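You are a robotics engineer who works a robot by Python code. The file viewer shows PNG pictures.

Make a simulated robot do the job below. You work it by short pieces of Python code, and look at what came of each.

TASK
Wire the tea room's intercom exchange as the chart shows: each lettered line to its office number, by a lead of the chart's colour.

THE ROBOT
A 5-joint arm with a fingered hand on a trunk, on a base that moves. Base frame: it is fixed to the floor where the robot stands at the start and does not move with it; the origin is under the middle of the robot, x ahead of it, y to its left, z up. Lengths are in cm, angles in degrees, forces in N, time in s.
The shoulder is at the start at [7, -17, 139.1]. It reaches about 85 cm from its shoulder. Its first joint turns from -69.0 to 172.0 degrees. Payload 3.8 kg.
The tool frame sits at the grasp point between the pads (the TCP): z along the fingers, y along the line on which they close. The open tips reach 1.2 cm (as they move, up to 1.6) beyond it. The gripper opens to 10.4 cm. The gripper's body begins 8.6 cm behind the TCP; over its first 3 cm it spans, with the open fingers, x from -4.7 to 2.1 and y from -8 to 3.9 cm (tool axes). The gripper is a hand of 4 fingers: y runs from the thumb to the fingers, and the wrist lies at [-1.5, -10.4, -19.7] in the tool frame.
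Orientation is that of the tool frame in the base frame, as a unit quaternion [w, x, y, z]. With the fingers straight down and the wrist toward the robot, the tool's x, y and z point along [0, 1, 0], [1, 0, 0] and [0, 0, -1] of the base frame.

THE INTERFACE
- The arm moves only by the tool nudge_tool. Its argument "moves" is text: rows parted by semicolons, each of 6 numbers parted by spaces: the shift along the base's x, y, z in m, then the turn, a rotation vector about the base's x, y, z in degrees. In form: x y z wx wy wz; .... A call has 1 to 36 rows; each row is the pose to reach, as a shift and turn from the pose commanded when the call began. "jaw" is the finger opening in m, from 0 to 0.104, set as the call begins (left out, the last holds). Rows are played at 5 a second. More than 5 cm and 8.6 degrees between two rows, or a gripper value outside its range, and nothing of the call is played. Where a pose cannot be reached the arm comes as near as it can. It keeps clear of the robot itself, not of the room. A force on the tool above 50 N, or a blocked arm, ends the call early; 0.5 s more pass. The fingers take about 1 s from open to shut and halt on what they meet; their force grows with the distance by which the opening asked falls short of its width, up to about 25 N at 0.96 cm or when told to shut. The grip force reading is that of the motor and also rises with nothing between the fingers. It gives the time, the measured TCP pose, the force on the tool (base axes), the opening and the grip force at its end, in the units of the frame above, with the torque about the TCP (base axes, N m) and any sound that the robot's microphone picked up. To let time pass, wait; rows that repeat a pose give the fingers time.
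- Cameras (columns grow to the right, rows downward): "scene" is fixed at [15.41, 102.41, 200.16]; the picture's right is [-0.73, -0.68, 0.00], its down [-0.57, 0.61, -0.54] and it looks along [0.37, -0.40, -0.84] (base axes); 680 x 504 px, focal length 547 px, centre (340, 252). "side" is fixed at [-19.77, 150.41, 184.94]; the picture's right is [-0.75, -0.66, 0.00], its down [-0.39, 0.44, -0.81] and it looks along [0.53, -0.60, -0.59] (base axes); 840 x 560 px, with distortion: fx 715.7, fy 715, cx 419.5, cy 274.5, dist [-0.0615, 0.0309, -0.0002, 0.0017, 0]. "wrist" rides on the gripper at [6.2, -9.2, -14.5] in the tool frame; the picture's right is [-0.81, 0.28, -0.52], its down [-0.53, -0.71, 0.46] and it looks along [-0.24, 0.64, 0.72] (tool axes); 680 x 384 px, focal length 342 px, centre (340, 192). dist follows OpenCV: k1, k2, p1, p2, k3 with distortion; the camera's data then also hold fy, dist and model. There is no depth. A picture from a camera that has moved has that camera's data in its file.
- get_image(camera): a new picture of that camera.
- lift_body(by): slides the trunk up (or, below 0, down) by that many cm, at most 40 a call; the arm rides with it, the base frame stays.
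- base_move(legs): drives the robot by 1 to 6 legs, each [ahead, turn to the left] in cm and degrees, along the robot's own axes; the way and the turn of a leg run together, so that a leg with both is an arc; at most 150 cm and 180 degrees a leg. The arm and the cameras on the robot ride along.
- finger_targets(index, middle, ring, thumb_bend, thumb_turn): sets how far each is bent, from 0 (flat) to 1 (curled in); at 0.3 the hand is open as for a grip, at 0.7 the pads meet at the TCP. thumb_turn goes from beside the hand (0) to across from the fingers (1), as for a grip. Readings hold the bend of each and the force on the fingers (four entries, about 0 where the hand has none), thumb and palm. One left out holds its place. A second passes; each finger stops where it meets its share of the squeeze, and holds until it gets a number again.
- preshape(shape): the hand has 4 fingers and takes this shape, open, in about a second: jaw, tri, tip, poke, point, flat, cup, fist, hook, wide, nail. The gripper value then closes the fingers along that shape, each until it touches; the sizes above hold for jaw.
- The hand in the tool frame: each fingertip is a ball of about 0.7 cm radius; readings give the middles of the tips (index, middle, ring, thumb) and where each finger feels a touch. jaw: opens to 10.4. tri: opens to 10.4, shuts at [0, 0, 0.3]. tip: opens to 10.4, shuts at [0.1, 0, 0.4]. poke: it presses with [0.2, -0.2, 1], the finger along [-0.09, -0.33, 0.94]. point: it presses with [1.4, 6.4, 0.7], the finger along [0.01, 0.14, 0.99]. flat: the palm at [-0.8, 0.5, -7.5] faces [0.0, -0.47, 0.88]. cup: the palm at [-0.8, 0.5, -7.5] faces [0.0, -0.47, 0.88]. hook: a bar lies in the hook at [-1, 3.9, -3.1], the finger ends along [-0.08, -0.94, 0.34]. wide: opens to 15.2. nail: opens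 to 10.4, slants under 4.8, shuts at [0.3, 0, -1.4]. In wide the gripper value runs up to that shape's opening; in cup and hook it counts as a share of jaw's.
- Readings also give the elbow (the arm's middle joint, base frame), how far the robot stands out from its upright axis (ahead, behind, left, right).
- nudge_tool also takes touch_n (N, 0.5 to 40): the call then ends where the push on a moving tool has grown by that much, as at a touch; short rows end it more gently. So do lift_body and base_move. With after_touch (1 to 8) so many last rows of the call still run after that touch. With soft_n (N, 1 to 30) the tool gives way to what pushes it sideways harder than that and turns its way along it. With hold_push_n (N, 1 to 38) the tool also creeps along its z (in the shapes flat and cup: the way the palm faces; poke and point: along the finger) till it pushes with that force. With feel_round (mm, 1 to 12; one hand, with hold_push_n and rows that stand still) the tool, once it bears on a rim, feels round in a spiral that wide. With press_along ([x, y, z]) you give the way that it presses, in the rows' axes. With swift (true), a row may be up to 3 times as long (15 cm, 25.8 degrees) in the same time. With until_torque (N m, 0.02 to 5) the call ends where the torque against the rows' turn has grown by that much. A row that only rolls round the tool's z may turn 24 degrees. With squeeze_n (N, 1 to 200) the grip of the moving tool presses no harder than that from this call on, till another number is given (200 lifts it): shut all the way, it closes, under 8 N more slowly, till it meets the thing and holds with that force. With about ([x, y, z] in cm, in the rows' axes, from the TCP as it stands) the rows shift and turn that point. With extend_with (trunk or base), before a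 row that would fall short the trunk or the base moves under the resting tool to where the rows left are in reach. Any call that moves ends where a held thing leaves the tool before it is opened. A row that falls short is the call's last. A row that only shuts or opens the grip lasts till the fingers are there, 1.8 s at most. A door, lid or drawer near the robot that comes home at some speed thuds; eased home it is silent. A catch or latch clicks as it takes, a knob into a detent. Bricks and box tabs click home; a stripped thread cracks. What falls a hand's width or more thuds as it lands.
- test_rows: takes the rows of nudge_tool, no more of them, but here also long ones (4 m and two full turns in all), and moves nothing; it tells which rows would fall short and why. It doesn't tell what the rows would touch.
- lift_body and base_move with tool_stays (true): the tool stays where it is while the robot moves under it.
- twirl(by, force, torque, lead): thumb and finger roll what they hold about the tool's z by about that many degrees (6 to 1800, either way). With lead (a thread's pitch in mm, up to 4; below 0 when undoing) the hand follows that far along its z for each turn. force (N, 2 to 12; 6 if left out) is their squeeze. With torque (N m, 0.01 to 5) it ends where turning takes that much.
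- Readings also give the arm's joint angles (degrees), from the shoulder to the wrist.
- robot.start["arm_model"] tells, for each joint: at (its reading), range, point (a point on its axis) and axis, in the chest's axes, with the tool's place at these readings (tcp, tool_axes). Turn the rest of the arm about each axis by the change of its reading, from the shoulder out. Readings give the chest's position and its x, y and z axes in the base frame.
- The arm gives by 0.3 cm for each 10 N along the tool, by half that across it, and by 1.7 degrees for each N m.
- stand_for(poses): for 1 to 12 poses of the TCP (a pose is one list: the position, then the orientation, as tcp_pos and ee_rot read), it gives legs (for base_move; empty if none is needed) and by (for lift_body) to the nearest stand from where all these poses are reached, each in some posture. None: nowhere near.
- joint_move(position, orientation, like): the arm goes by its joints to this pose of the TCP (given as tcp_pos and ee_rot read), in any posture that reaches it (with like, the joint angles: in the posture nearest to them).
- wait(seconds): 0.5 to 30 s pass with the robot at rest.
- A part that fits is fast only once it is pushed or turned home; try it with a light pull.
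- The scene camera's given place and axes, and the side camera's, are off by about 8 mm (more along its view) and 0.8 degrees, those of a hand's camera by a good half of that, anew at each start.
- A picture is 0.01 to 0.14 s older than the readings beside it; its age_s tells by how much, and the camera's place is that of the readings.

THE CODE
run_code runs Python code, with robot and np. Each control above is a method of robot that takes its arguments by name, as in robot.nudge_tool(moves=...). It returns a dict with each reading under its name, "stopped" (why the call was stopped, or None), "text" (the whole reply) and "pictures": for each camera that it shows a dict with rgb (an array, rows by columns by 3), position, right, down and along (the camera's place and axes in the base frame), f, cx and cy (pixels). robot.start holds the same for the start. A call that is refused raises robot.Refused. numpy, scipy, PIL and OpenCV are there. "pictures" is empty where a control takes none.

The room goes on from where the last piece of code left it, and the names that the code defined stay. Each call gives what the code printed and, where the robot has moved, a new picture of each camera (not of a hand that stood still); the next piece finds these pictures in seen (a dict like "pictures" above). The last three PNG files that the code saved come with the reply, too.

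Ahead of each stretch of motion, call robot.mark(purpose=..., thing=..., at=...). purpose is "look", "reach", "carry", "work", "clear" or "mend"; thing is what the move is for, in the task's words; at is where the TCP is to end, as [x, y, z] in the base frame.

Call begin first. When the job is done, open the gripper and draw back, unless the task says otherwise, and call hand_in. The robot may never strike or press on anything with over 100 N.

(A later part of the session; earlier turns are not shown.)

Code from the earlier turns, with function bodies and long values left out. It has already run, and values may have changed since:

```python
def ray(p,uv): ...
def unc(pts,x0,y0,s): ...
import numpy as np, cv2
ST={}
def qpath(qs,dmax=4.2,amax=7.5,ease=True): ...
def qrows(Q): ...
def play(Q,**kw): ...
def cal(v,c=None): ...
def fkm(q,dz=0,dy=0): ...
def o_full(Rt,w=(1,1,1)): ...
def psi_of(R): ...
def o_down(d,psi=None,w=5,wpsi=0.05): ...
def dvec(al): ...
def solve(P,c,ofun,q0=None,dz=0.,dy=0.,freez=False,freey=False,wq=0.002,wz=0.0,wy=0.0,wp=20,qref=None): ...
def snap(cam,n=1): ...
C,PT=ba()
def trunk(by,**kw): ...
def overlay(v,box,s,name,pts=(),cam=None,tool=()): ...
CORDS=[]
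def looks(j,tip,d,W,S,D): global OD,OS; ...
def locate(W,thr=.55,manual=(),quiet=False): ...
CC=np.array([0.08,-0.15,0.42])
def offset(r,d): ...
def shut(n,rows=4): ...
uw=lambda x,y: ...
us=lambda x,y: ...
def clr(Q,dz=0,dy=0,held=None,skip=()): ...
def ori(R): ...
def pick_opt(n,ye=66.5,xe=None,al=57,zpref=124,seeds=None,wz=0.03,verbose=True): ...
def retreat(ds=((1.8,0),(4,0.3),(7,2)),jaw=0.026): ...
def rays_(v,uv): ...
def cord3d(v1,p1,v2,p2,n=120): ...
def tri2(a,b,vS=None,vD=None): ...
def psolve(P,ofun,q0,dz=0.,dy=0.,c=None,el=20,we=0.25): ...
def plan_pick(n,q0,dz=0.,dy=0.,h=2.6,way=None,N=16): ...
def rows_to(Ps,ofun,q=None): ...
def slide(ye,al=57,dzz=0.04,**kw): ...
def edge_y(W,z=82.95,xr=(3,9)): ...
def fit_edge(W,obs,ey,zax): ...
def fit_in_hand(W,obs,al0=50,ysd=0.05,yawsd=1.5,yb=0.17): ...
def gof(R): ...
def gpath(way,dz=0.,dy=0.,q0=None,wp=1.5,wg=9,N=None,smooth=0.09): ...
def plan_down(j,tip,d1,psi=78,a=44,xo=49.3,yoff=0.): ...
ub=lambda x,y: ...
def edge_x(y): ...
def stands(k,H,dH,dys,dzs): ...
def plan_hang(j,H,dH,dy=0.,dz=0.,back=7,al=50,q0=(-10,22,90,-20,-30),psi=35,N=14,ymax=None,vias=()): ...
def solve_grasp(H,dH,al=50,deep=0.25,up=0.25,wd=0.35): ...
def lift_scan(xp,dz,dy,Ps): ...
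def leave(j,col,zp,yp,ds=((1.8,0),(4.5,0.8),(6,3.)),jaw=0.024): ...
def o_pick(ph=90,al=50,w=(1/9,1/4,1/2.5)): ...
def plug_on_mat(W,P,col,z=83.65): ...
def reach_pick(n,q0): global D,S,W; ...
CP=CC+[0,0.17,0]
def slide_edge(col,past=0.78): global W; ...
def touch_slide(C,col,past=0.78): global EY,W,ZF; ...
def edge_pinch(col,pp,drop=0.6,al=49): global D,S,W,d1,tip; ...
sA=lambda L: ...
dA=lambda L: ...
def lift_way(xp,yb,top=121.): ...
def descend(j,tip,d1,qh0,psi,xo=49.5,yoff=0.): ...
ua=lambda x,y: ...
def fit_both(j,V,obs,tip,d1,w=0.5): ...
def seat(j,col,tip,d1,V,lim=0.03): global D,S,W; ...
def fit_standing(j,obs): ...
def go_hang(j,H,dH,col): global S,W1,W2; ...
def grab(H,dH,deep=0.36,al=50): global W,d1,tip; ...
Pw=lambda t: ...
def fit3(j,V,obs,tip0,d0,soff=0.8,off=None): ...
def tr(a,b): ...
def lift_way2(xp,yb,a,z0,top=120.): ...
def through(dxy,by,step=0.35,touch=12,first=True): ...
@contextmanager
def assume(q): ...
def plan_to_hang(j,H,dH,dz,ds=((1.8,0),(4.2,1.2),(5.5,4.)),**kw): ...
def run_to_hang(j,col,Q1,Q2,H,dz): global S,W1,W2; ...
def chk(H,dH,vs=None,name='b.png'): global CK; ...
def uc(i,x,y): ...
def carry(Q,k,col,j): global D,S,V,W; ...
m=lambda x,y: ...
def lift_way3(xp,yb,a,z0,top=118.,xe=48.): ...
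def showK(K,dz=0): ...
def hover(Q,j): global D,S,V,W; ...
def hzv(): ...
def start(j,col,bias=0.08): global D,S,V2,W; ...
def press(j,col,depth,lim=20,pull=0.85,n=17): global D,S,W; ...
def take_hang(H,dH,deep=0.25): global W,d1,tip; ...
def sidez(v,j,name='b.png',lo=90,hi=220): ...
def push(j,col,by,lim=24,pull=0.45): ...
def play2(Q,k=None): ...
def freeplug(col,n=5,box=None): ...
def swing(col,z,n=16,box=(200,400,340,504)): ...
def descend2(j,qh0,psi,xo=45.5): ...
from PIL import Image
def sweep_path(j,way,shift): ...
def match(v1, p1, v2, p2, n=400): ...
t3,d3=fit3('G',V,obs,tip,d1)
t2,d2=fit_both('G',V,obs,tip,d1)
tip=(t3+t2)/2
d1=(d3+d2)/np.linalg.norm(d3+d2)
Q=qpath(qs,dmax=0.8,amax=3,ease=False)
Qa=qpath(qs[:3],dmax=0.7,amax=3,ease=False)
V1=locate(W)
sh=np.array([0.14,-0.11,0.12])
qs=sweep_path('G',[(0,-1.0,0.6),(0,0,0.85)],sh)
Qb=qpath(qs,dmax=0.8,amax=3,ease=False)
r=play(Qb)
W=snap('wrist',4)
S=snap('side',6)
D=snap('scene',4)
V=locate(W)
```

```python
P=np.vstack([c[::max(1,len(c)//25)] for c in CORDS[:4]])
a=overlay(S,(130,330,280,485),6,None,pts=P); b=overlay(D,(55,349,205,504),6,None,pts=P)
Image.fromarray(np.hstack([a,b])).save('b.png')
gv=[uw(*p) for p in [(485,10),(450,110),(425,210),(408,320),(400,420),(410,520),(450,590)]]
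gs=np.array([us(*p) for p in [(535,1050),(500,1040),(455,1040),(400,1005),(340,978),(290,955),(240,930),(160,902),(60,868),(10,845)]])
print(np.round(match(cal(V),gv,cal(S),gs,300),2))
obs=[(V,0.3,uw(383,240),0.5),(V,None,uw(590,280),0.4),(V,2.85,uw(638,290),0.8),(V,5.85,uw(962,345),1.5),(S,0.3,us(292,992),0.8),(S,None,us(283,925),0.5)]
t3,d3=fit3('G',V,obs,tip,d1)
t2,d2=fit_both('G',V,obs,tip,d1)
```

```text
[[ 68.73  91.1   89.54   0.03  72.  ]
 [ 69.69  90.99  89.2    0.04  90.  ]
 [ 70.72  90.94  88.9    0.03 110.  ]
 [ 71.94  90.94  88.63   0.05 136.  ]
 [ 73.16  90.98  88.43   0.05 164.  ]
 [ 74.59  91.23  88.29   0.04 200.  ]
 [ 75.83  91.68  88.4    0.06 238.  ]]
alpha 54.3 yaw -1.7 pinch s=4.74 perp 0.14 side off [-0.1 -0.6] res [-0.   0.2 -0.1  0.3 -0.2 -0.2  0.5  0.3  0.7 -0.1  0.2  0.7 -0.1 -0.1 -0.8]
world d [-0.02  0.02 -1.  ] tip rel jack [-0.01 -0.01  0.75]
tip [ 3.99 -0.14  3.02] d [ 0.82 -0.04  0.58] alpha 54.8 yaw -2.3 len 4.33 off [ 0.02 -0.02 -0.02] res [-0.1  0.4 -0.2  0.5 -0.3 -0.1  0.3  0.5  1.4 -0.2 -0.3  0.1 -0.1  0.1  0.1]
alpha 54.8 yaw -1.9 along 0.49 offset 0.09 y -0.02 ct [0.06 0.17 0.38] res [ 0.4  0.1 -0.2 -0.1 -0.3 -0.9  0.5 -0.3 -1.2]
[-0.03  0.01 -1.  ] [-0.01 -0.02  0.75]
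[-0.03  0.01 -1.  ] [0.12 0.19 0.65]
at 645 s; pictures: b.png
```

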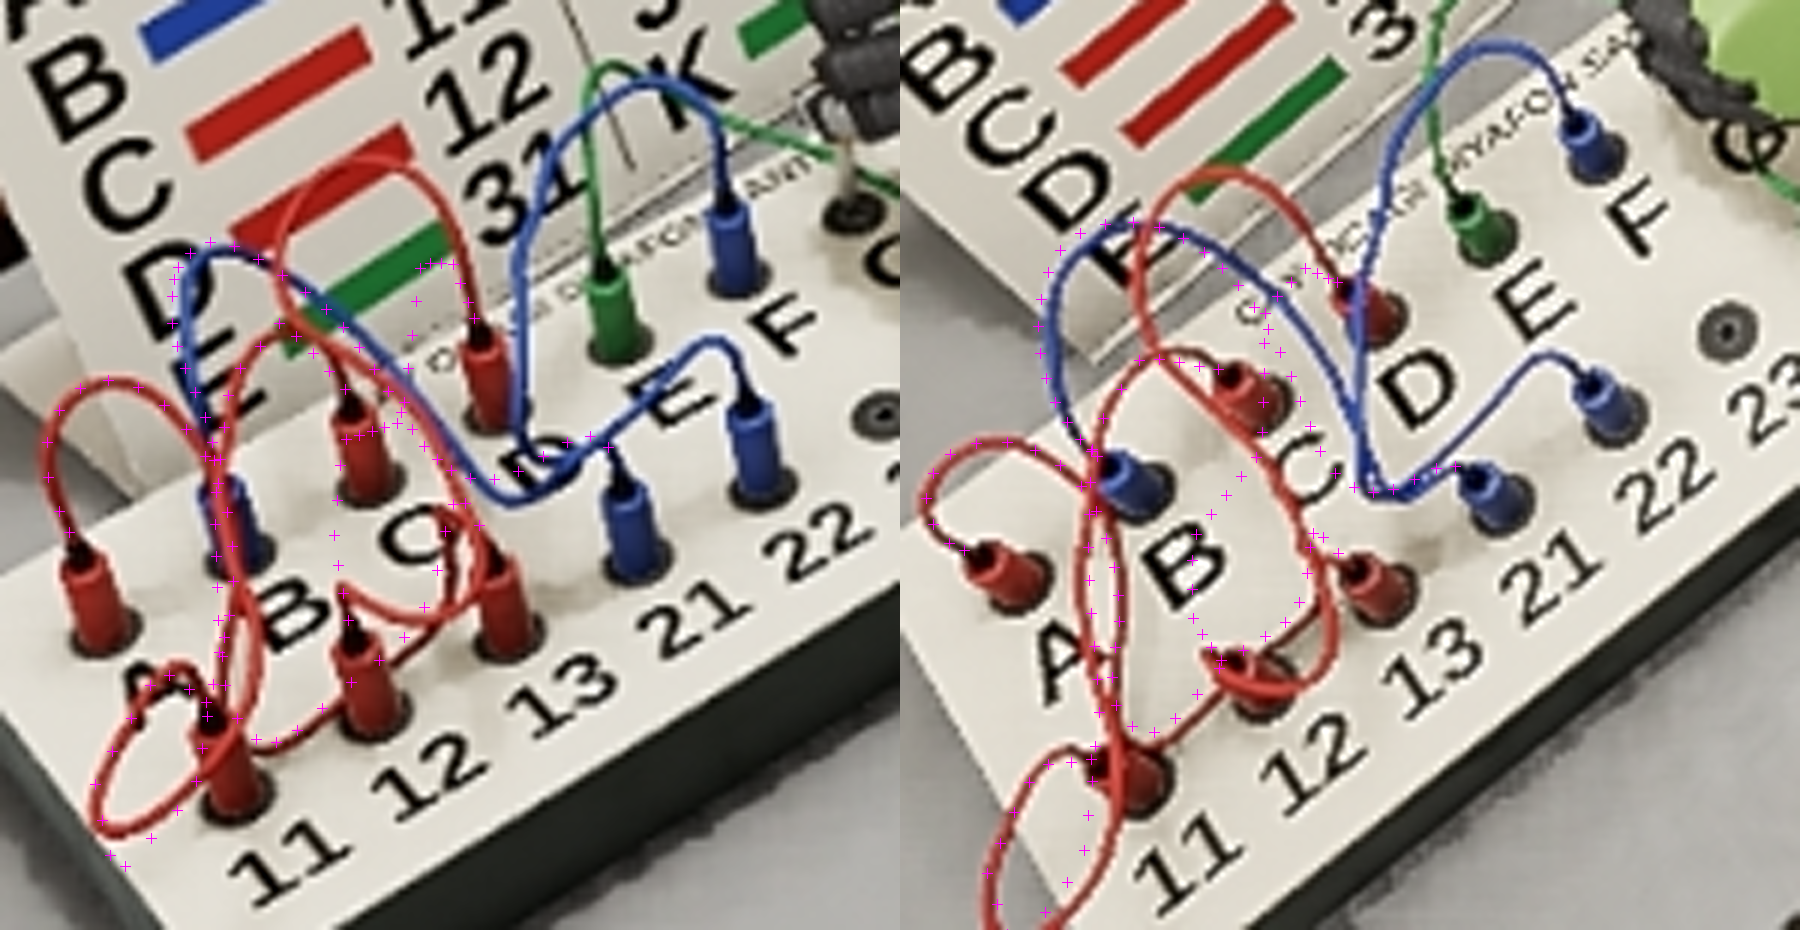

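```python
tip=(t3+t2)/2; d1=(d3+d2)/np.linalg.norm(d3+d2)
start('G','yellow',bias=0.03)
```

```text
enter [-25.6  83.7  91.8 -18.8  26.9] 0.001 psi 30
t646.5 p[71.19 91.31 91.35] q[-25.6  83.8  92.  -19.3  27. ] b[10.94 39.86 90.8 ] z120.66 F[-0.8  0.5 -0.5] w1.21 g5.6 
   > touch: [[0.12, 0.63, 0.34], -, -, [-0.04, -0.71, 0.25]]
   > joints allow a turn about the tool's z of: [0.0, -10.0]
tip rel. jack [-0.02 -0.1  -0.78] offset -0.09
{'panel': (2.1, 0, 4), '31': (1.3, 0, 3), 'F': (1.4, 0, 0), 'soft': (-0.5, 0, 3)}
J 0.61 [-0.38 -0.19]; 
shift [ 0.24  0.08  0.12 -0.05 -0.01  0.04] res [0.1 0.1]
at 646 s; pictures: scene, wrist, side, a.png
```

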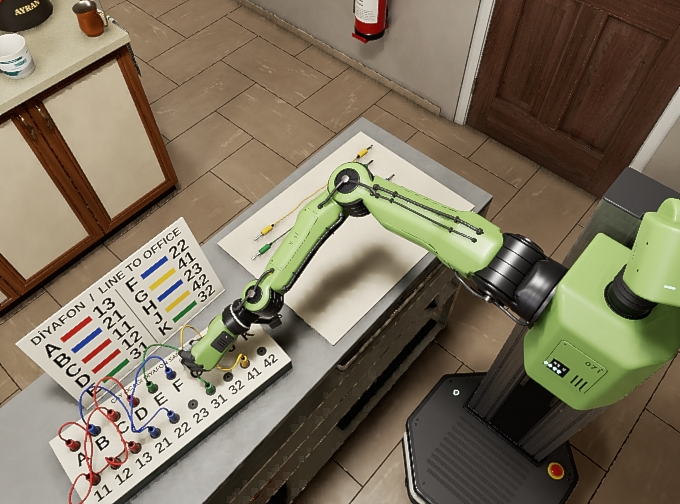

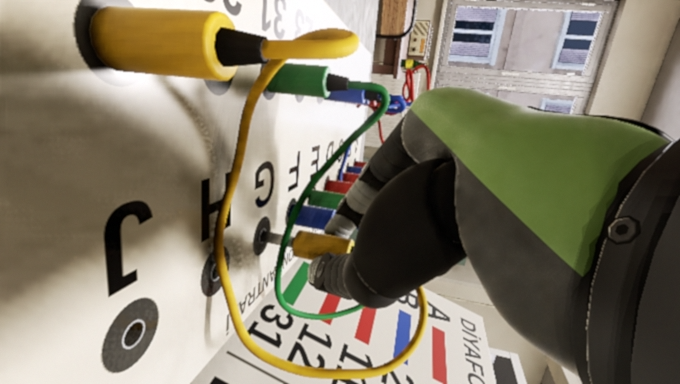

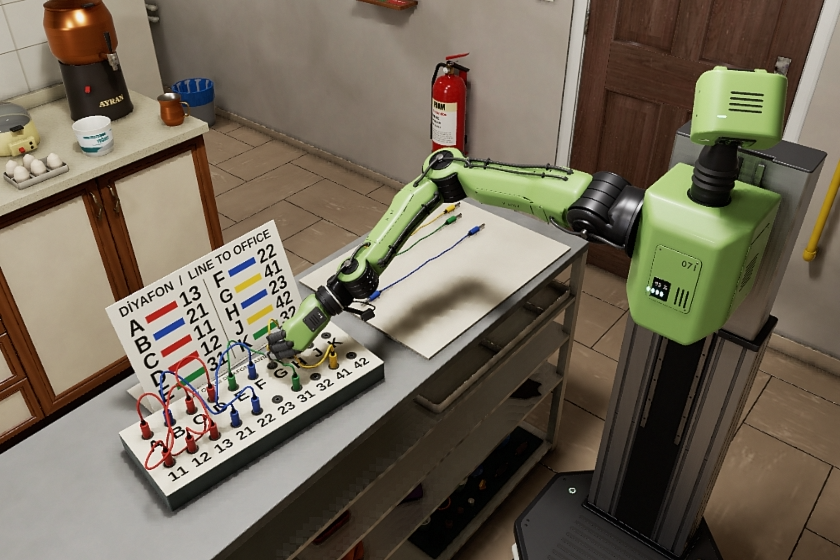

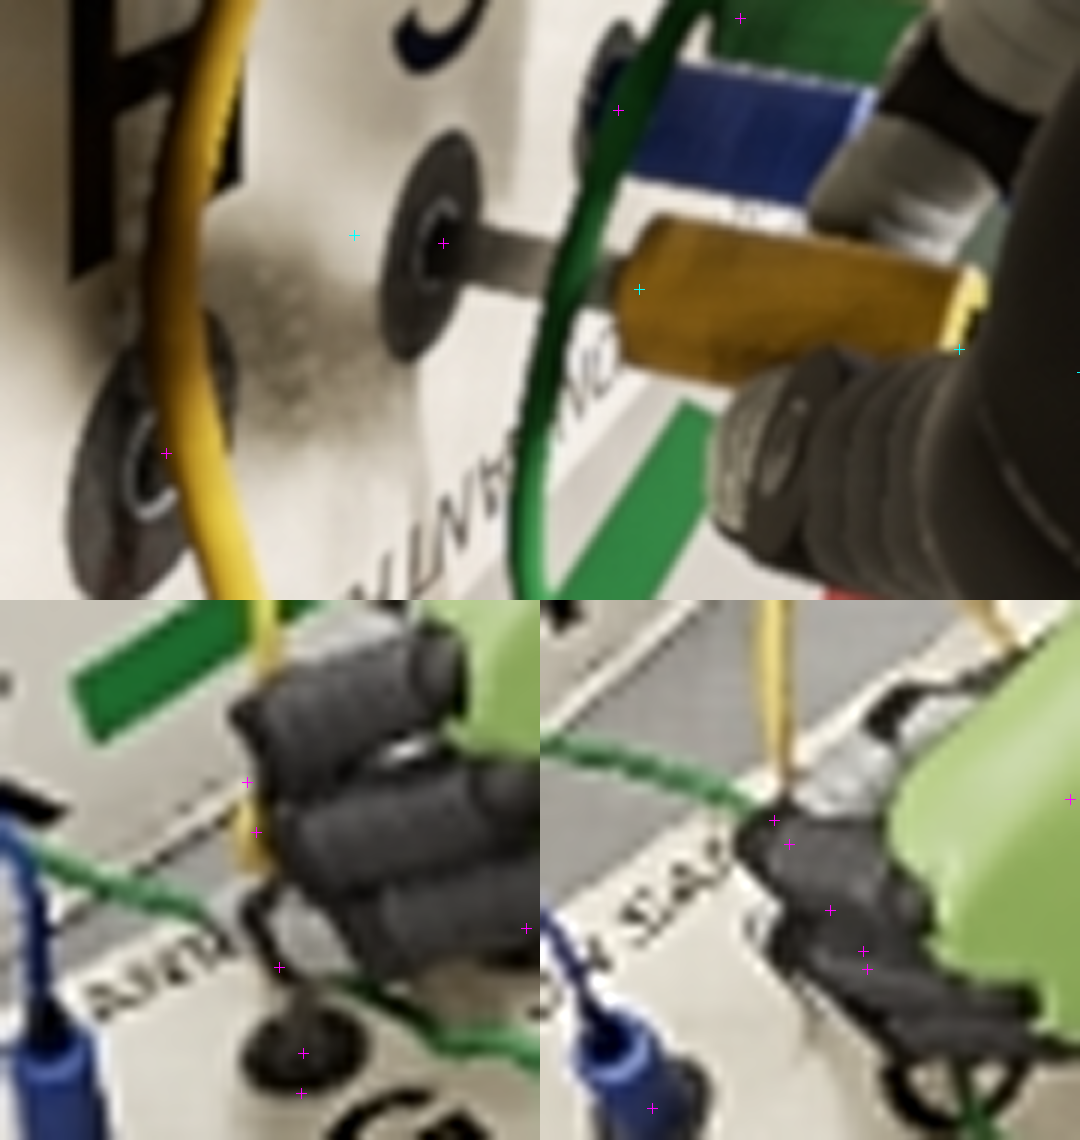

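```python
r=trunk(-1.0,touch_n=6); print('offset',offset(r,d1))
W=snap('wrist',4);S=snap('side',6);D=snap('scene',4)
V2=locate(W,manual=[('G',uw(520,255))] if False else ()); looks('G',tip,d1,V2,S,D)
```

```text
t647.7 p[71.12 91.42 90.39] q[-25.6  84.   92.1 -19.4  27.1] b[10.94 39.86 90.8 ] z119.67 F[1.4 1.3 4.6] w1.21 g5.5 
   > touch: [[0.1, 0.77, 0.42], -, -, [-0.1, -0.75, 0.29]]
offset 0.03346961819704225
J 0.73 [-0.07 -0.07]; 
shift [ 0.03  0.04  0.03 -0.01 -0.    0.01] res [0. 0.]
at 648 s; pictures: scene, wrist, side, a.png
```

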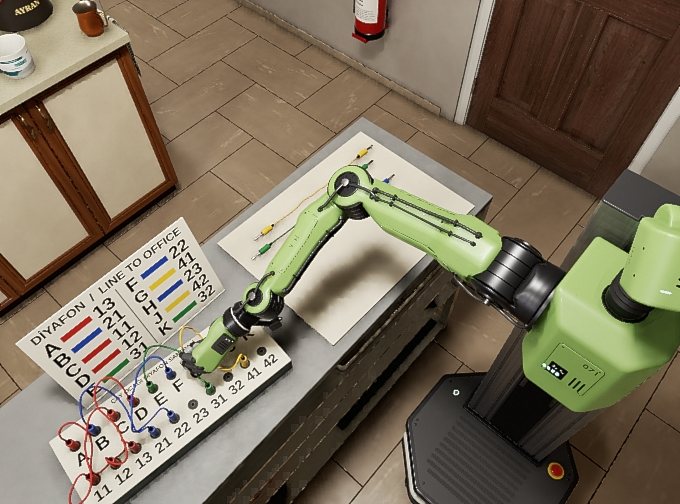

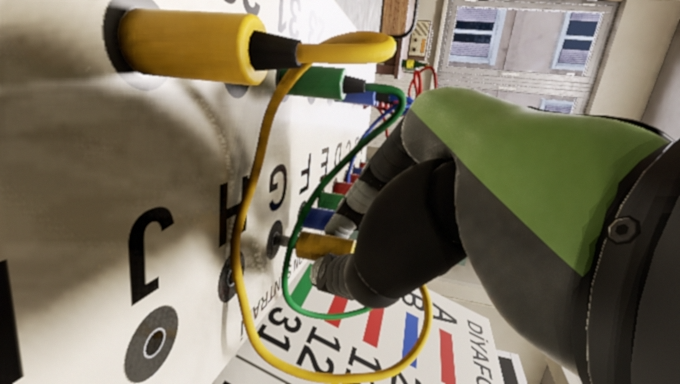

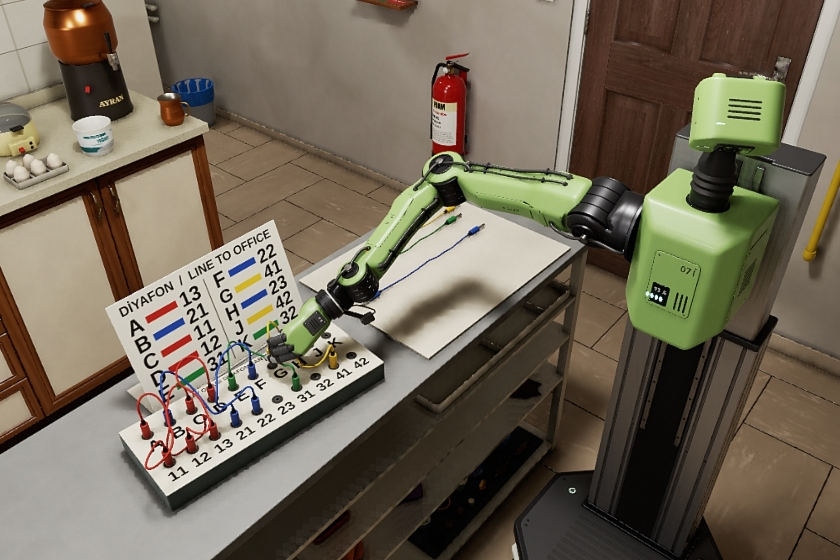

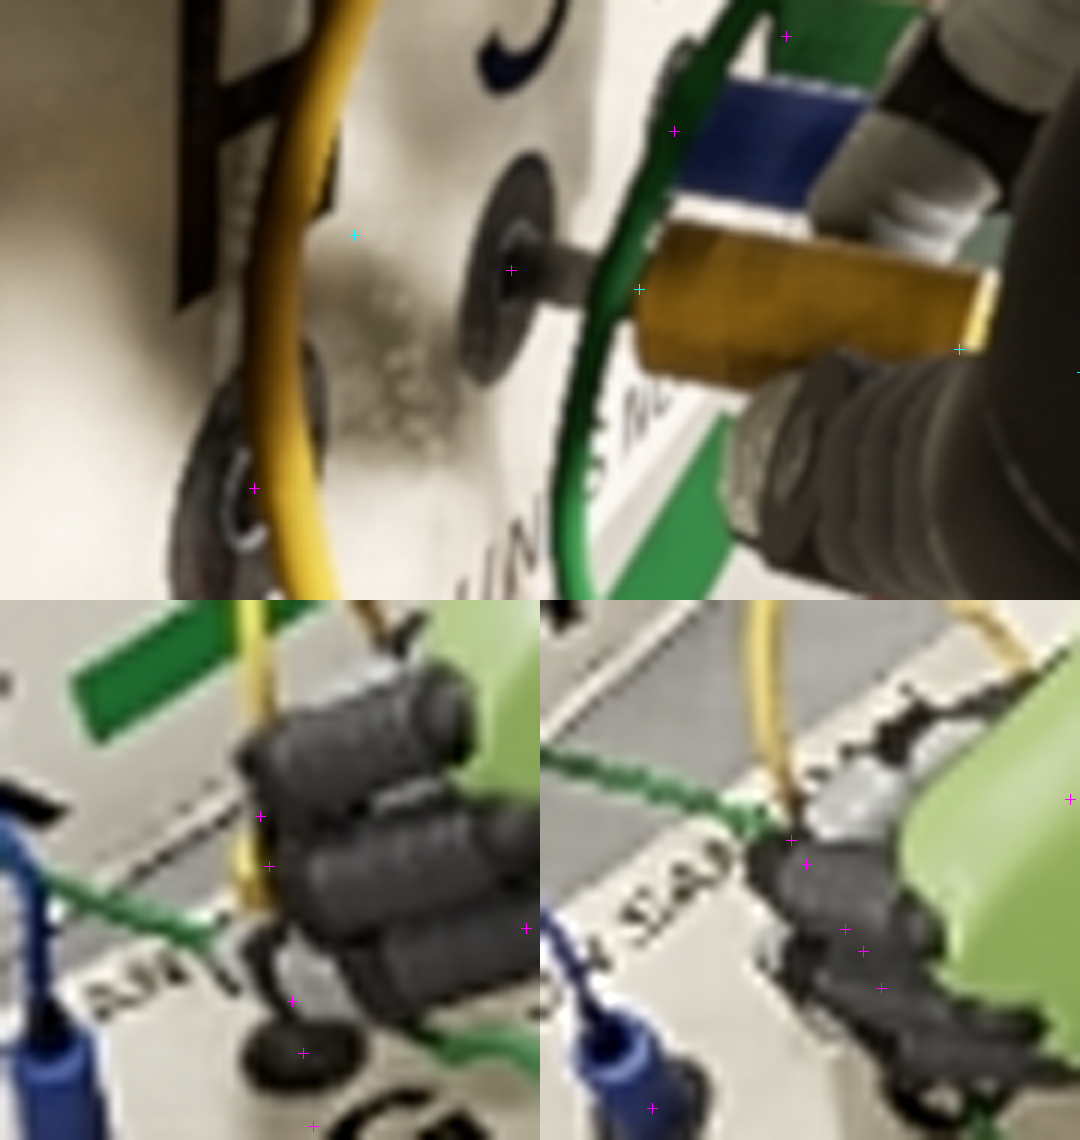

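```python
r=shut(17,3); o=offset(r,d1); print('offset',o)
if -0.35<o<0.15:
    r=trunk(-0.7,touch_n=11); print('offset',offset(r,d1))
W=snap('wrist',4);S=snap('side',6);D=snap('scene',4)
V2=locate(W); looks('G',tip,d1,V2,S,D)
```

```text
t648.7 p[71.13 91.5  90.41] q[-25.3  83.5  92.  -19.2  26.5] b[10.94 39.86 90.8 ] z119.67 F[1.  0.2 2. ] w1.07 g17.1 
   > mean force: [0.84, 1.08, 4.01]
   > touch: [[0.06, 0.69, 0.32], -, -, [-0.05, -0.67, 0.33]]
   > joints allow a turn about the tool's z of: [0.0, 0.0]
offset 0.06693923639408456
t649.6 p[71.14 91.46 90.21] q[-25.   83.6  91.9 -19.3  26.5] b[10.94 39.86 90.8 ] z119.14 F[ 2.   2.5 11.7] w1.02 g16.2 
   > touch: [[0.45, 0.81, 0.46], -, -, [-0.01, -0.77, 0.32]]
offset 0.026690216763090708
J 0.59 [-0.23 -0.14]; 
shift [ 0.12  0.05  0.08 -0.04 -0.    0.02] res [0.1 0. ]
at 650 s; pictures: scene, wrist, side, a.png
```

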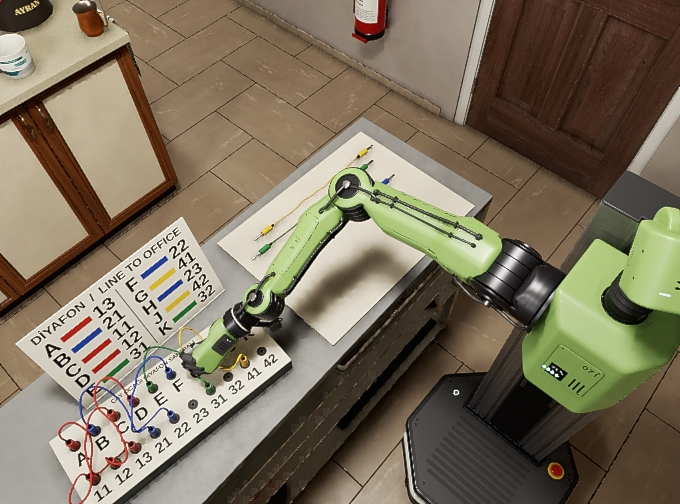

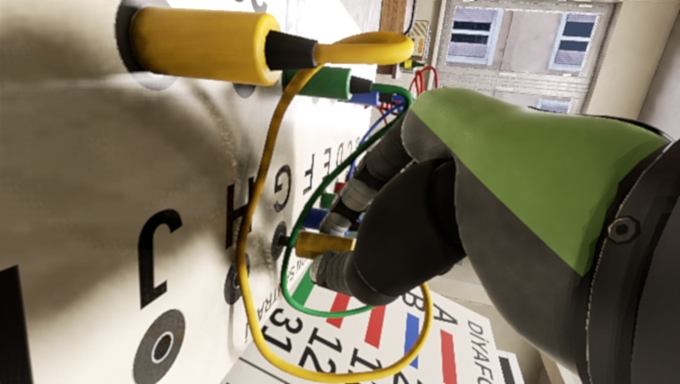

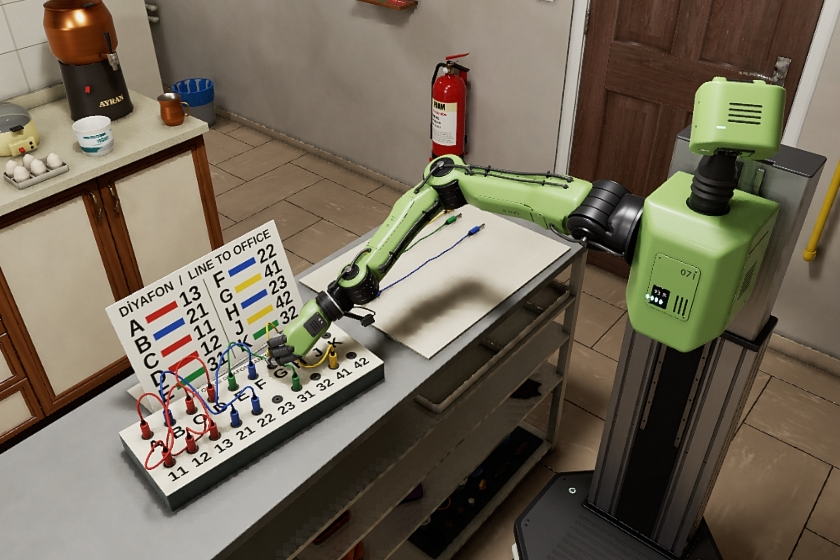

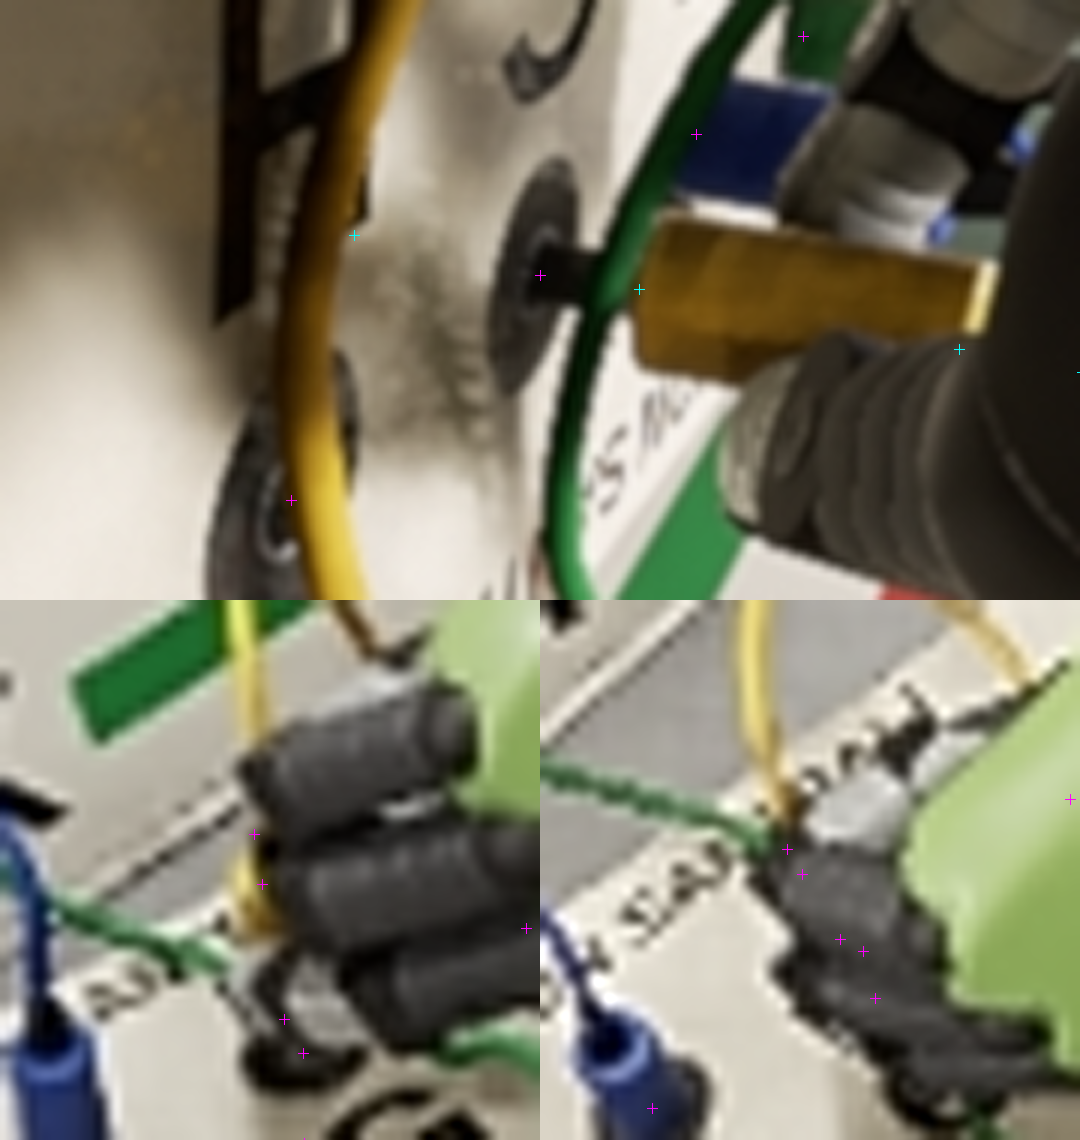

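```python
for P in ([69.4,90.9,88.6],):
  for al in (53,45,38,30,22,15):
    for dz in (0,3,6,-3):
      for q0 in (ST['q'],(-28,85,70,35,15)):
        q,_,_,c=solve(np.array(P),CC,o_down(dvec(al),None,2),q0=q0,dz=dz,qref=q0,wq=0.003)
        if c<0.3: print(al,dz,np.round(q).astype(int),'psi %.0f'%psi_of(fkm(q,dz)[1]),round(c,2),clr([q],dz))
print(CC,CP)
```

```text
53 0 [-29  86  94 -18  28] psi 31 0.0 {'panel': (1.9, 0, 2), '31': (-0.4, 0, 3), 'soft': (-0.3, 0, 3)}
53 0 [-30  86  77  22  16] psi 58 0.0 {'panel': (1.9, 0, 2), '31': (1.3, 0, 2), 'soft': (0.1, 0, 0)}
53 6 [  0  50  90 -50  -4] psi 6 0.02 {'panel': (1.9, 0, 2), '31': (0.2, 0, 12), 'soft': (-0.3, 0, 12)}
53 6 [  0  50  90 -50  -4] psi 6 0.04 {'panel': (1.9, 0, 2), '31': (0.2, 0, 12), 'soft': (-0.3, 0, 12)}
53 -3 [-38 102 100 -37  53] psi 18 0.01 {'panel': (1.9, 0, 2), '31': (-0.5, 0, 3), 'soft': (-0.4, 0, 3)}
53 -3 [-30  90  71  37  15] psi 68 0.0 {'panel': (1.9, 0, 2), 'soft': (-0.1, 0, 1)}
45 0 [-37  98  92 -16  48] psi 28 0.0 {'panel': (2.1, 0, 4), '31': (0.0, 0, 3), 'soft': (-0.6, 0, 3)}
45 0 [-34  93  80  16  30] psi 50 0.0 {'panel': (2.1, 0, 4), '31': (1.2, 0, 3), 'soft': (0.1, 0, 0)}
45 6 [ 10  46  86 -63   0] psi -9 0.02 {'panel': (2.1, 0, 4), '31': (1.4, 0, 12), 'soft': (0.4, 0, 12)}
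45 6 [ 10  46  86 -63   0] psi -9 0.06 {'panel': (2.1, 0, 4), '31': (1.4, 0, 12), 'soft': (0.4, 0, 12)}
45 -3 [-34  96  71  35  26] psi 63 0.0 {'panel': (2.1, 0, 4), 'soft': (0.0, 0, 1)}
38 0 [-39  99  80  13  45] psi 44 0.01 {'panel': (2.3, 0, 4), '31': (1.0, 0, 3), 'soft': (-0.5, 0, 2)}
38 6 [ 16  44  82 -71   7] psi -21 0.03 {'panel': (2.3, 0, 4), 'soft': (0.5, 0, 0)}
38 6 [ 16  44  82 -71   7] psi -21 0.07 {'panel': (2.3, 0, 4), 'soft': (0.5, 0, 0)}
38 -3 [-38 101  71  34  37] psi 58 0.0 {'panel': (2.3, 0, 4), '31': (1.4, 0, 2), 'soft': (0.1, 0, 0)}
30 0 [-43 105  77  14  60] psi 37 0.01 {'panel': (2.5, 0, 4), '31': (1.3, 0, 3), 'soft': (-0.8, 0, 2)}
30 0 [-43 105  77  14  60] psi 37 0.01 {'panel': (2.5, 0, 4), '31': (1.3, 0, 3), 'soft': (-0.8, 0, 2)}
30 3 [-53 114  85 -13  87] psi 12 0.04 {'panel': (2.5, 0, 4), 'soft': (0.3, 0, 3)}
30 6 [ 22  43  76 -78  16] psi -35 0.03 {'panel': (2.5, 0, 4), 'F': (0.8, 0, 2), 'soft': (0.2, 0, 0)}
30 6 [ 22  43  76 -78  16] psi -35 0.08 {'panel': (2.5, 0, 4), 'F': (0.8, 0, 2), 'soft': (0.2, 0, 0)}
30 -3 [-42 106  69  33  50] psi 51 0.01 {'panel': (2.5, 0, 4), '31': (1.5, 0, 2), 'soft': (-0.5, 0, 2)}
22 0 [-47 110  74  17  75] psi 29 0.02 {'panel': (2.6, 0, 4), 'soft': (-0.3, 0, 2)}
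22 0 [-47 110  74  17  75] psi 29 0.02 {'panel': (2.6, 0, 4), 'soft': (-0.3, 0, 2)}
22 3 [-54 114  79  -1  93] psi 11 0.03 {'panel': (2.6, 0, 4), 'soft': (0.5, 0, 0)}
22 3 [-54 114  79  -1  93] psi 11 0.04 {'panel': (2.6, 0, 4), 'soft': (0.5, 0, 0)}
22 6 [ 27  42  71 -83  29] psi -50 0.04 {'panel': (2.6, 0, 4), 'F': (0.7, 0, 2), 'soft': (-0.1, 0, 0)}
22 6 [ 27  42  71 -83  29] psi -50 0.09 {'panel': (2.6, 0, 4), 'F': (0.7, 0, 2), 'soft': (-0.1, 0, 0)}
22 -3 [-45 110  67  33  65] psi 42 0.02 {'panel': (2.6, 0, 4), 'soft': (-1.0, 0, 2)}
15 0 [-50 113  71  20  88] psi 21 0.03 {'panel': (2.7, 0, 4), 'soft': (0.4, 0, 2)}
15 0 [-50 113  71  20  88] psi 21 0.03 {'panel': (2.7, 0, 4), 'soft': (0.4, 0, 2)}
15 3 [-56 116  75   5 103] psi 6 0.04 {'panel': (2.7, 0, 4), 'soft': (0.5, 0, 0)}
15 3 [-56 116  75   5 103] psi 6 0.05 {'panel': (2.7, 0, 4), 'soft': (0.5, 0, 0)}
15 6 [ 30  42  68 -86  42] psi -64 0.05 {'panel': (2.7, 0, 4), 'F': (1.3, 0, 2), 'soft': (-0.5, 0, 0)}
15 6 [ 30  42  68 -86  42] psi -64 0.09 {'panel': (2.7, 0, 4), 'F': (1.3, 0, 2), 'soft': (-0.5, 0, 0)}
15 -3 [-48 113  65  34  79] psi 33 0.02 {'panel': (2.7, 0, 4), 'soft': (-0.2, 0, 2)}
[ 0.08 -0.15  0.42] [0.08 0.02 0.42]
at 650 s; pictures: none, as the robot has not moved
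```

```python
sh=np.array([0.12,0.03,0.08])
ci=np.array([0.12,1.72,0.38])
def fpath(way,c,al,shift,q=None,verbose=True):
    qs=[ST['q'] if q is None else q]
    for i,w in enumerate(way):
        a=al[i] if np.ndim(al) else al
        q,_,_,cst=solve(np.array(w)-shift,c,o_down(dvec(a),None,2),q0=qs[-1],qref=qs[-1],wq=0.01); qs.append(q)
        p,R=fkm(q)
        if verbose: print(w,np.round(q,1),'psi %.0f'%psi_of(R),round(cst,3),'thumb',np.round(p+R@[0,-1.72,0.3]+shift,1),clr([q]))
    return qs
print('index now',ST['p']+ST['R']@ST['tips'][0]+sh,'open',ST['p']+ST['R']@ci+sh, 'alpha',np.degrees(np.arccos(-ST['R'][2,2])))
qs=fpath([(70.2,92.8,89.6),(69.7,92.4,88.6),(69.7,90.8,88.6),(69.7,90.9,89.7),(70.1,92.5,90.1)],ci,[51,48,48,48,49],sh)
```

```text
index now [70.79 92.6  89.75] open [70.65 93.13 90.04] alpha 55.10493666773679
(70.2, 92.8, 89.6) [-31.6  91.2  91.  -15.5  35.9] psi 30 0.01 thumb [71.9 89.8 89.7] {'panel': (2.9, 0, 2), '31': (1.3, 0, 3), 'soft': (-0.2, 0, 3)}
(69.7, 92.4, 88.6) [-33.6  92.4  89.7 -11.6  38.5] psi 31 0.001 thumb [71.5 89.5 88.7] {'panel': (2.0, 0, 4), '31': (0.8, 0, 3), 'soft': (-0.7, 0, 2)}
(69.7, 90.8, 88.6) [-41.8 101.4  98.5 -35.2  58.9] psi 15 0.301 thumb [70.6 87.5 88.7] {'panel': (1.9, 0, 4), '31': (0.8, 0, 3), 'soft': (-0.7, 0, 2)}
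(69.7, 90.9, 89.7) [-40.4 100.9 100.2 -39.1  58.6] psi 14 12.392 thumb [70.5 87.6 89.7] {'panel': (2.8, 0, 4), '31': (1.2, 0, 3), 'soft': (-0.5, 0, 0)}
(70.1, 92.5, 90.1) [-39.7 101.6  95.5 -28.8  55.2] psi 19 0.007 thumb [71.2 89.3 90.2] {'panel': (3.4, 0, 2), 'soft': (0.0, 0, 3)}
at 650 s; pictures: none, as the robot has not moved
```

```python
def fpath2(way,c,R0,shift,w=(.2,.2,.12),q=None):
    qs=[ST['q'] if q is None else q]
    for wp_ in way:
        q,_,_,cst=solve(np.array(wp_)-shift,c,o_full(R0,w),q0=qs[-1],qref=qs[-1],wq=0.03); qs.append(q)
        p,R=fkm(q)
        print(wp_,np.round(q,1),'psi %.0f al %.0f roll %.0f'%(psi_of(R),np.degrees(np.arccos(-R[2,2])),np.degrees(np.arcsin(R[2,1]))),'err',np.round(p+R@c+shift-wp_,2),'thumb',np.round(p+R@[0,-1.72,0.3]+shift,1),clr([q]))
    return qs
R0=fkm(qs[2])[1]
way=[(70.2,92.8,89.6),(69.7,92.4,88.6),(69.7,90.8,88.6),(69.7,90.9,89.7),(70.1,92.5,90.1)]
qs=fpath2(way,ci,R0,sh)
```

```text
(70.2, 92.8, 89.6) [-32.7  92.6  90.8 -15.3  38.8] psi 29 al 50 roll 0 err [ 0.  0. -0.] thumb [71.9 89.8 89.7] {'panel': (2.9, 0, 4), '31': (1.4, 0, 3), 'soft': (-0.1, 0, 3)}
(69.7, 92.4, 88.6) [-33.6  92.3  89.7 -11.6  38.4] psi 32 al 48 roll 0 err [-0. -0.  0.] thumb [71.5 89.5 88.7] {'panel': (1.9, 0, 4), '31': (0.8, 0, 3), 'soft': (-0.7, 0, 2)}
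(69.7, 90.8, 88.6) [-34.3  92.2  98.1 -31.1  41.4] psi 20 al 52 roll -1 err [-0.  0. -0.] thumb [70.9 87.6 88.8] {'panel': (1.8, 0, 2), '31': (0.8, 0, 3), 'soft': (-0.6, 0, 0)}
(69.7, 90.9, 89.7) [-33.9  92.9 100.1 -36.   42.6] psi 18 al 53 roll -0 err [-0.  0. -0.] thumb [70.8 87.6 89.9] {'panel': (2.9, 0, 2), '31': (1.1, 0, 3), 'soft': (-0.5, 0, 0)}
(70.1, 92.5, 90.1) [-33.9  94.5  94.7 -24.4  42.7] psi 24 al 51 roll -0 err [-0.  0. -0.] thumb [71.5 89.4 90.2] {'panel': (3.4, 0, 2), 'soft': (-0.0, 0, 3)}
at 650 s; pictures: none, as the robot has not moved
```

```python
robot.mark(purpose='mend',thing='green cord under the yellow plug in G',at=[float(v) for v in fkm(qs[2])[0]])
Q=[ST['q'].copy()]*2+list(qpath(qs[:3],dmax=0.7,amax=4,ease=False))
r=play(Q,jaw=0.02)
W=snap('wrist',4);S=snap('side',6);D=snap('scene',4)
V2=locate(W); 
print('tips',ST['tips'][[0,3]],'index',ST['p']+ST['R']@ST['tips'][0]+sh)
Pg=[PT['G']+[0,0,h] for h in (0,0.5,1,1.5,2,3,4)]
a=overlay(V2,(190,165,400,345),5,None,pts=Pg,tool=ST['tips'][[0,3]])
b=overlay(S,(245,330,305,390),15,None,pts=Pg)
Image.fromarray(np.hstack([(255*(a/255.)**0.7).astype('uint8'),b[:, :850]])).save('a.png')
```

```text
t653.3 p[70.11 90.59 88.3 ] q[-34.1  92.3  90.1 -12.   38.7] b[10.94 39.86 90.8 ] z119.04 F[-0.5 -0.5  0.5] w1.75 g0.1 
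   > joints allow a turn about the tool's z of: [10.0, 0.0]
J 0.65 [-0.2   0.03]; 
shift [ 0.15 -0.07  0.03 -0.02 -0.    0.03] res [0.  0.1]
tips [[-0.02  1.68  0.44]
 [ 0.03 -1.78  0.39]] index [69.64 92.23 88.09]
at 653 s; pictures: scene, wrist, side, a.png
```

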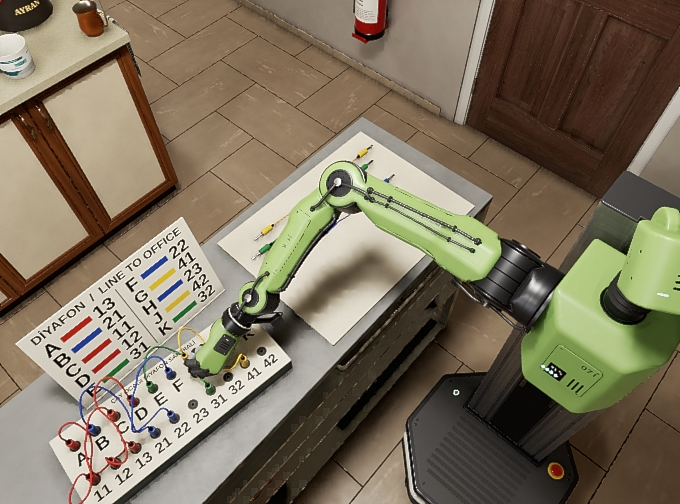

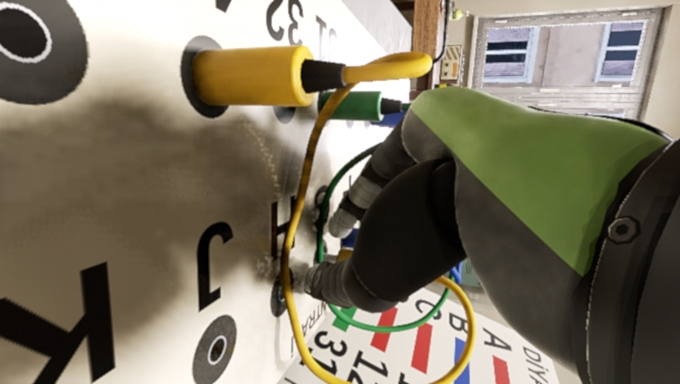

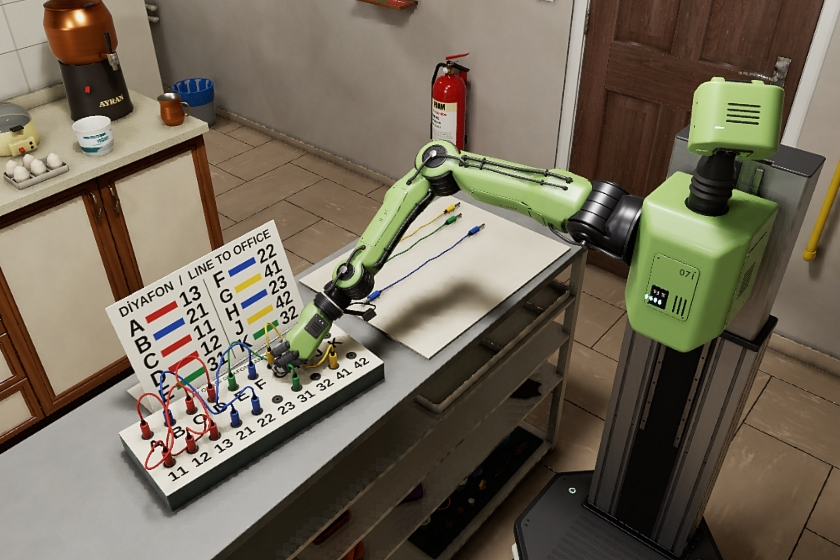

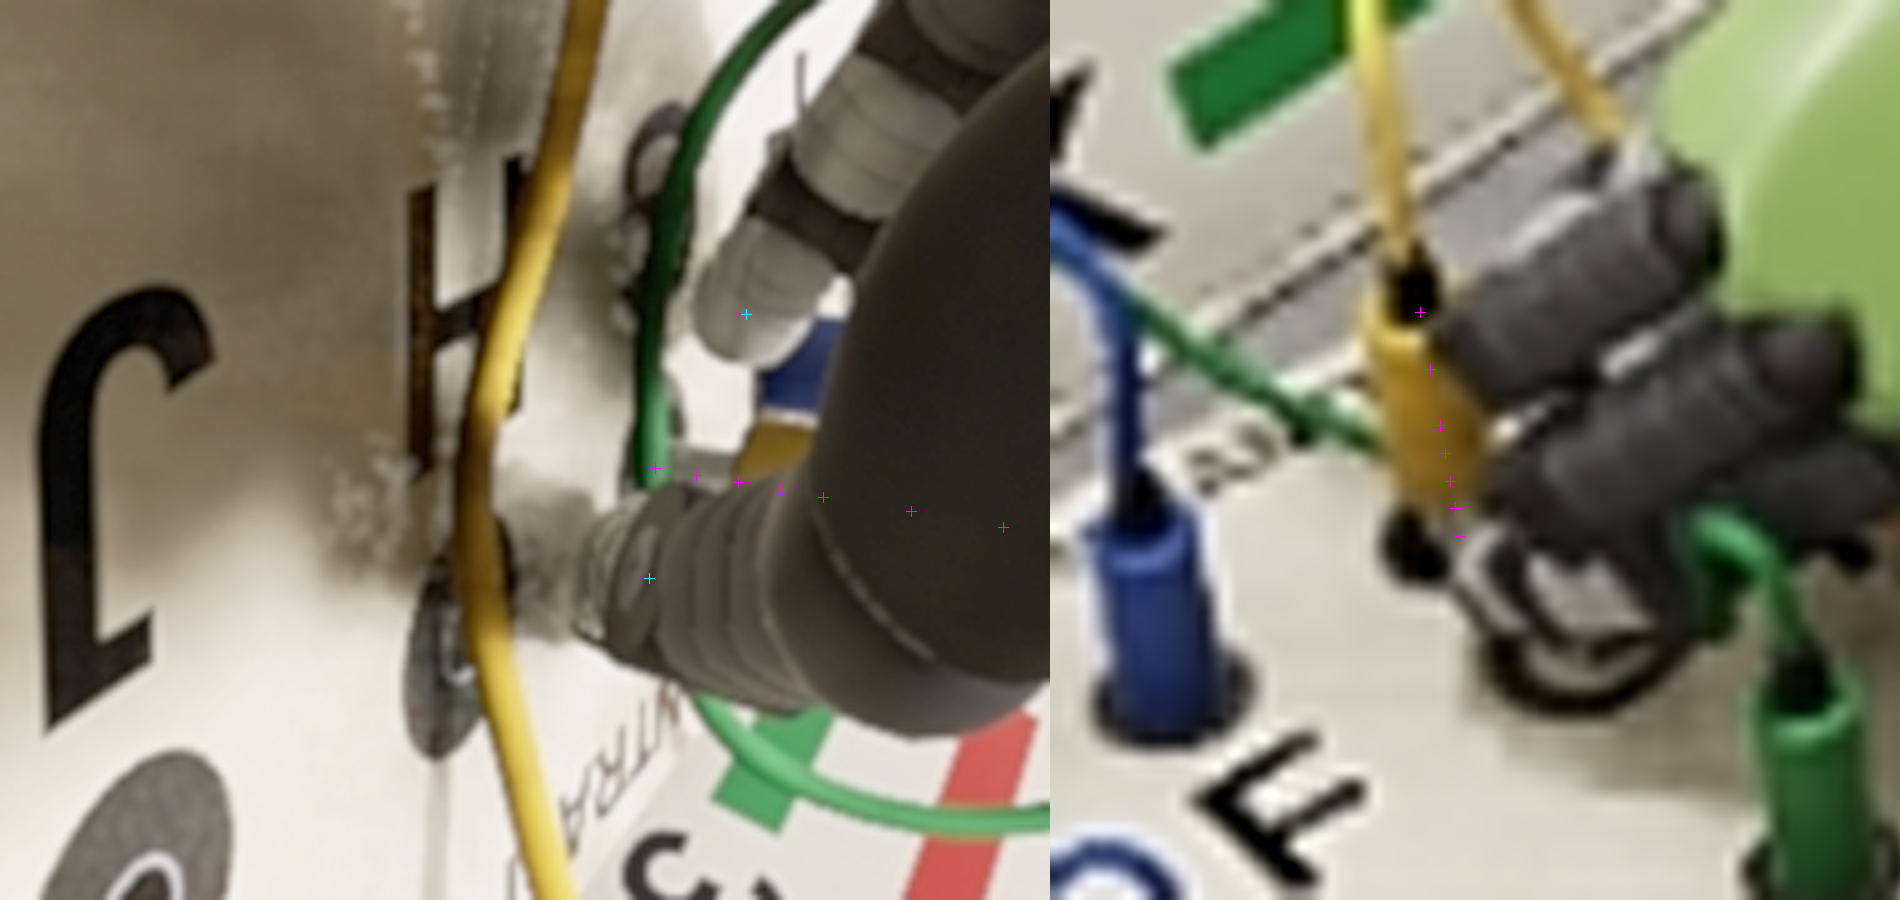

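```python
gv=unc([(700,700),(740,755),(800,790),(900,815),(1000,820)],190,165,5)
gs=unc([(x-1050,y) for x,y in [(1400,452),(1385,445),(1300,408),(1220,360),(1140,305),(1060,250)]],245,330,15)
print(np.round(match(cal(V2),gv,cal(S),gs,300),2))
for u in unc([(800,5),(720,90),(680,180),(655,280),(650,380),(652,470)],190,165,5):
    c=cal(V2); o=np.array(c['position']); d=ray(c,u); d=np.ravel(d[-1] if isinstance(d,tuple) else d)
    print([np.round(o+d*(y-o[1])/d[1],2).tolist() for y in (90.0,90.5,91,91.5,92)])
a=overlay(V2,(280,70,440,290),5,None)
b=overlay(D,(165,325,235,400),14,None)
b=np.pad(b,((0,a.shape[0]-b.shape[0]),(0,0),(0,0)))
Image.fromarray(np.hstack([(255*(a/255.)**0.6).astype('uint8'),b])).save('a.png')
```

```text
[[ 74.43  91.55  87.66   0.03  76.  ]
 [ 75.3   91.89  88.05   0.03 132.  ]
 [ 75.94  92.32  88.69   0.04 188.  ]
 [ 76.5   93.01  89.79   0.04 260.  ]
 [ 76.53  93.53  90.85   0.78 298.  ]]
[[65.7, 90.0, 89.22], [65.8, 90.5, 89.07], [65.9, 91.0, 88.91], [66.0, 91.5, 88.76], [66.1, 92.0, 88.6]]
[[66.58, 90.0, 88.43], [66.71, 90.5, 88.25], [66.84, 91.0, 88.07], [66.97, 91.5, 87.89], [67.1, 92.0, 87.71]]
[[67.53, 90.0, 88.02], [67.69, 90.5, 87.82], [67.86, 91.0, 87.63], [68.02, 91.5, 87.43], [68.18, 92.0, 87.24]]
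[[68.61, 90.0, 87.75], [68.81, 90.5, 87.54], [69.01, 91.0, 87.34], [69.21, 91.5, 87.13], [69.41, 92.0, 86.93]]
[[69.71, 90.0, 87.68], [69.94, 90.5, 87.48], [70.18, 91.0, 87.27], [70.41, 91.5, 87.07], [70.65, 92.0, 86.86]]
[[70.72, 90.0, 87.7], [70.99, 90.5, 87.49], [71.25, 91.0, 87.29], [71.52, 91.5, 87.08], [71.79, 92.0, 86.88]]
at 653 s; pictures: a.png
```

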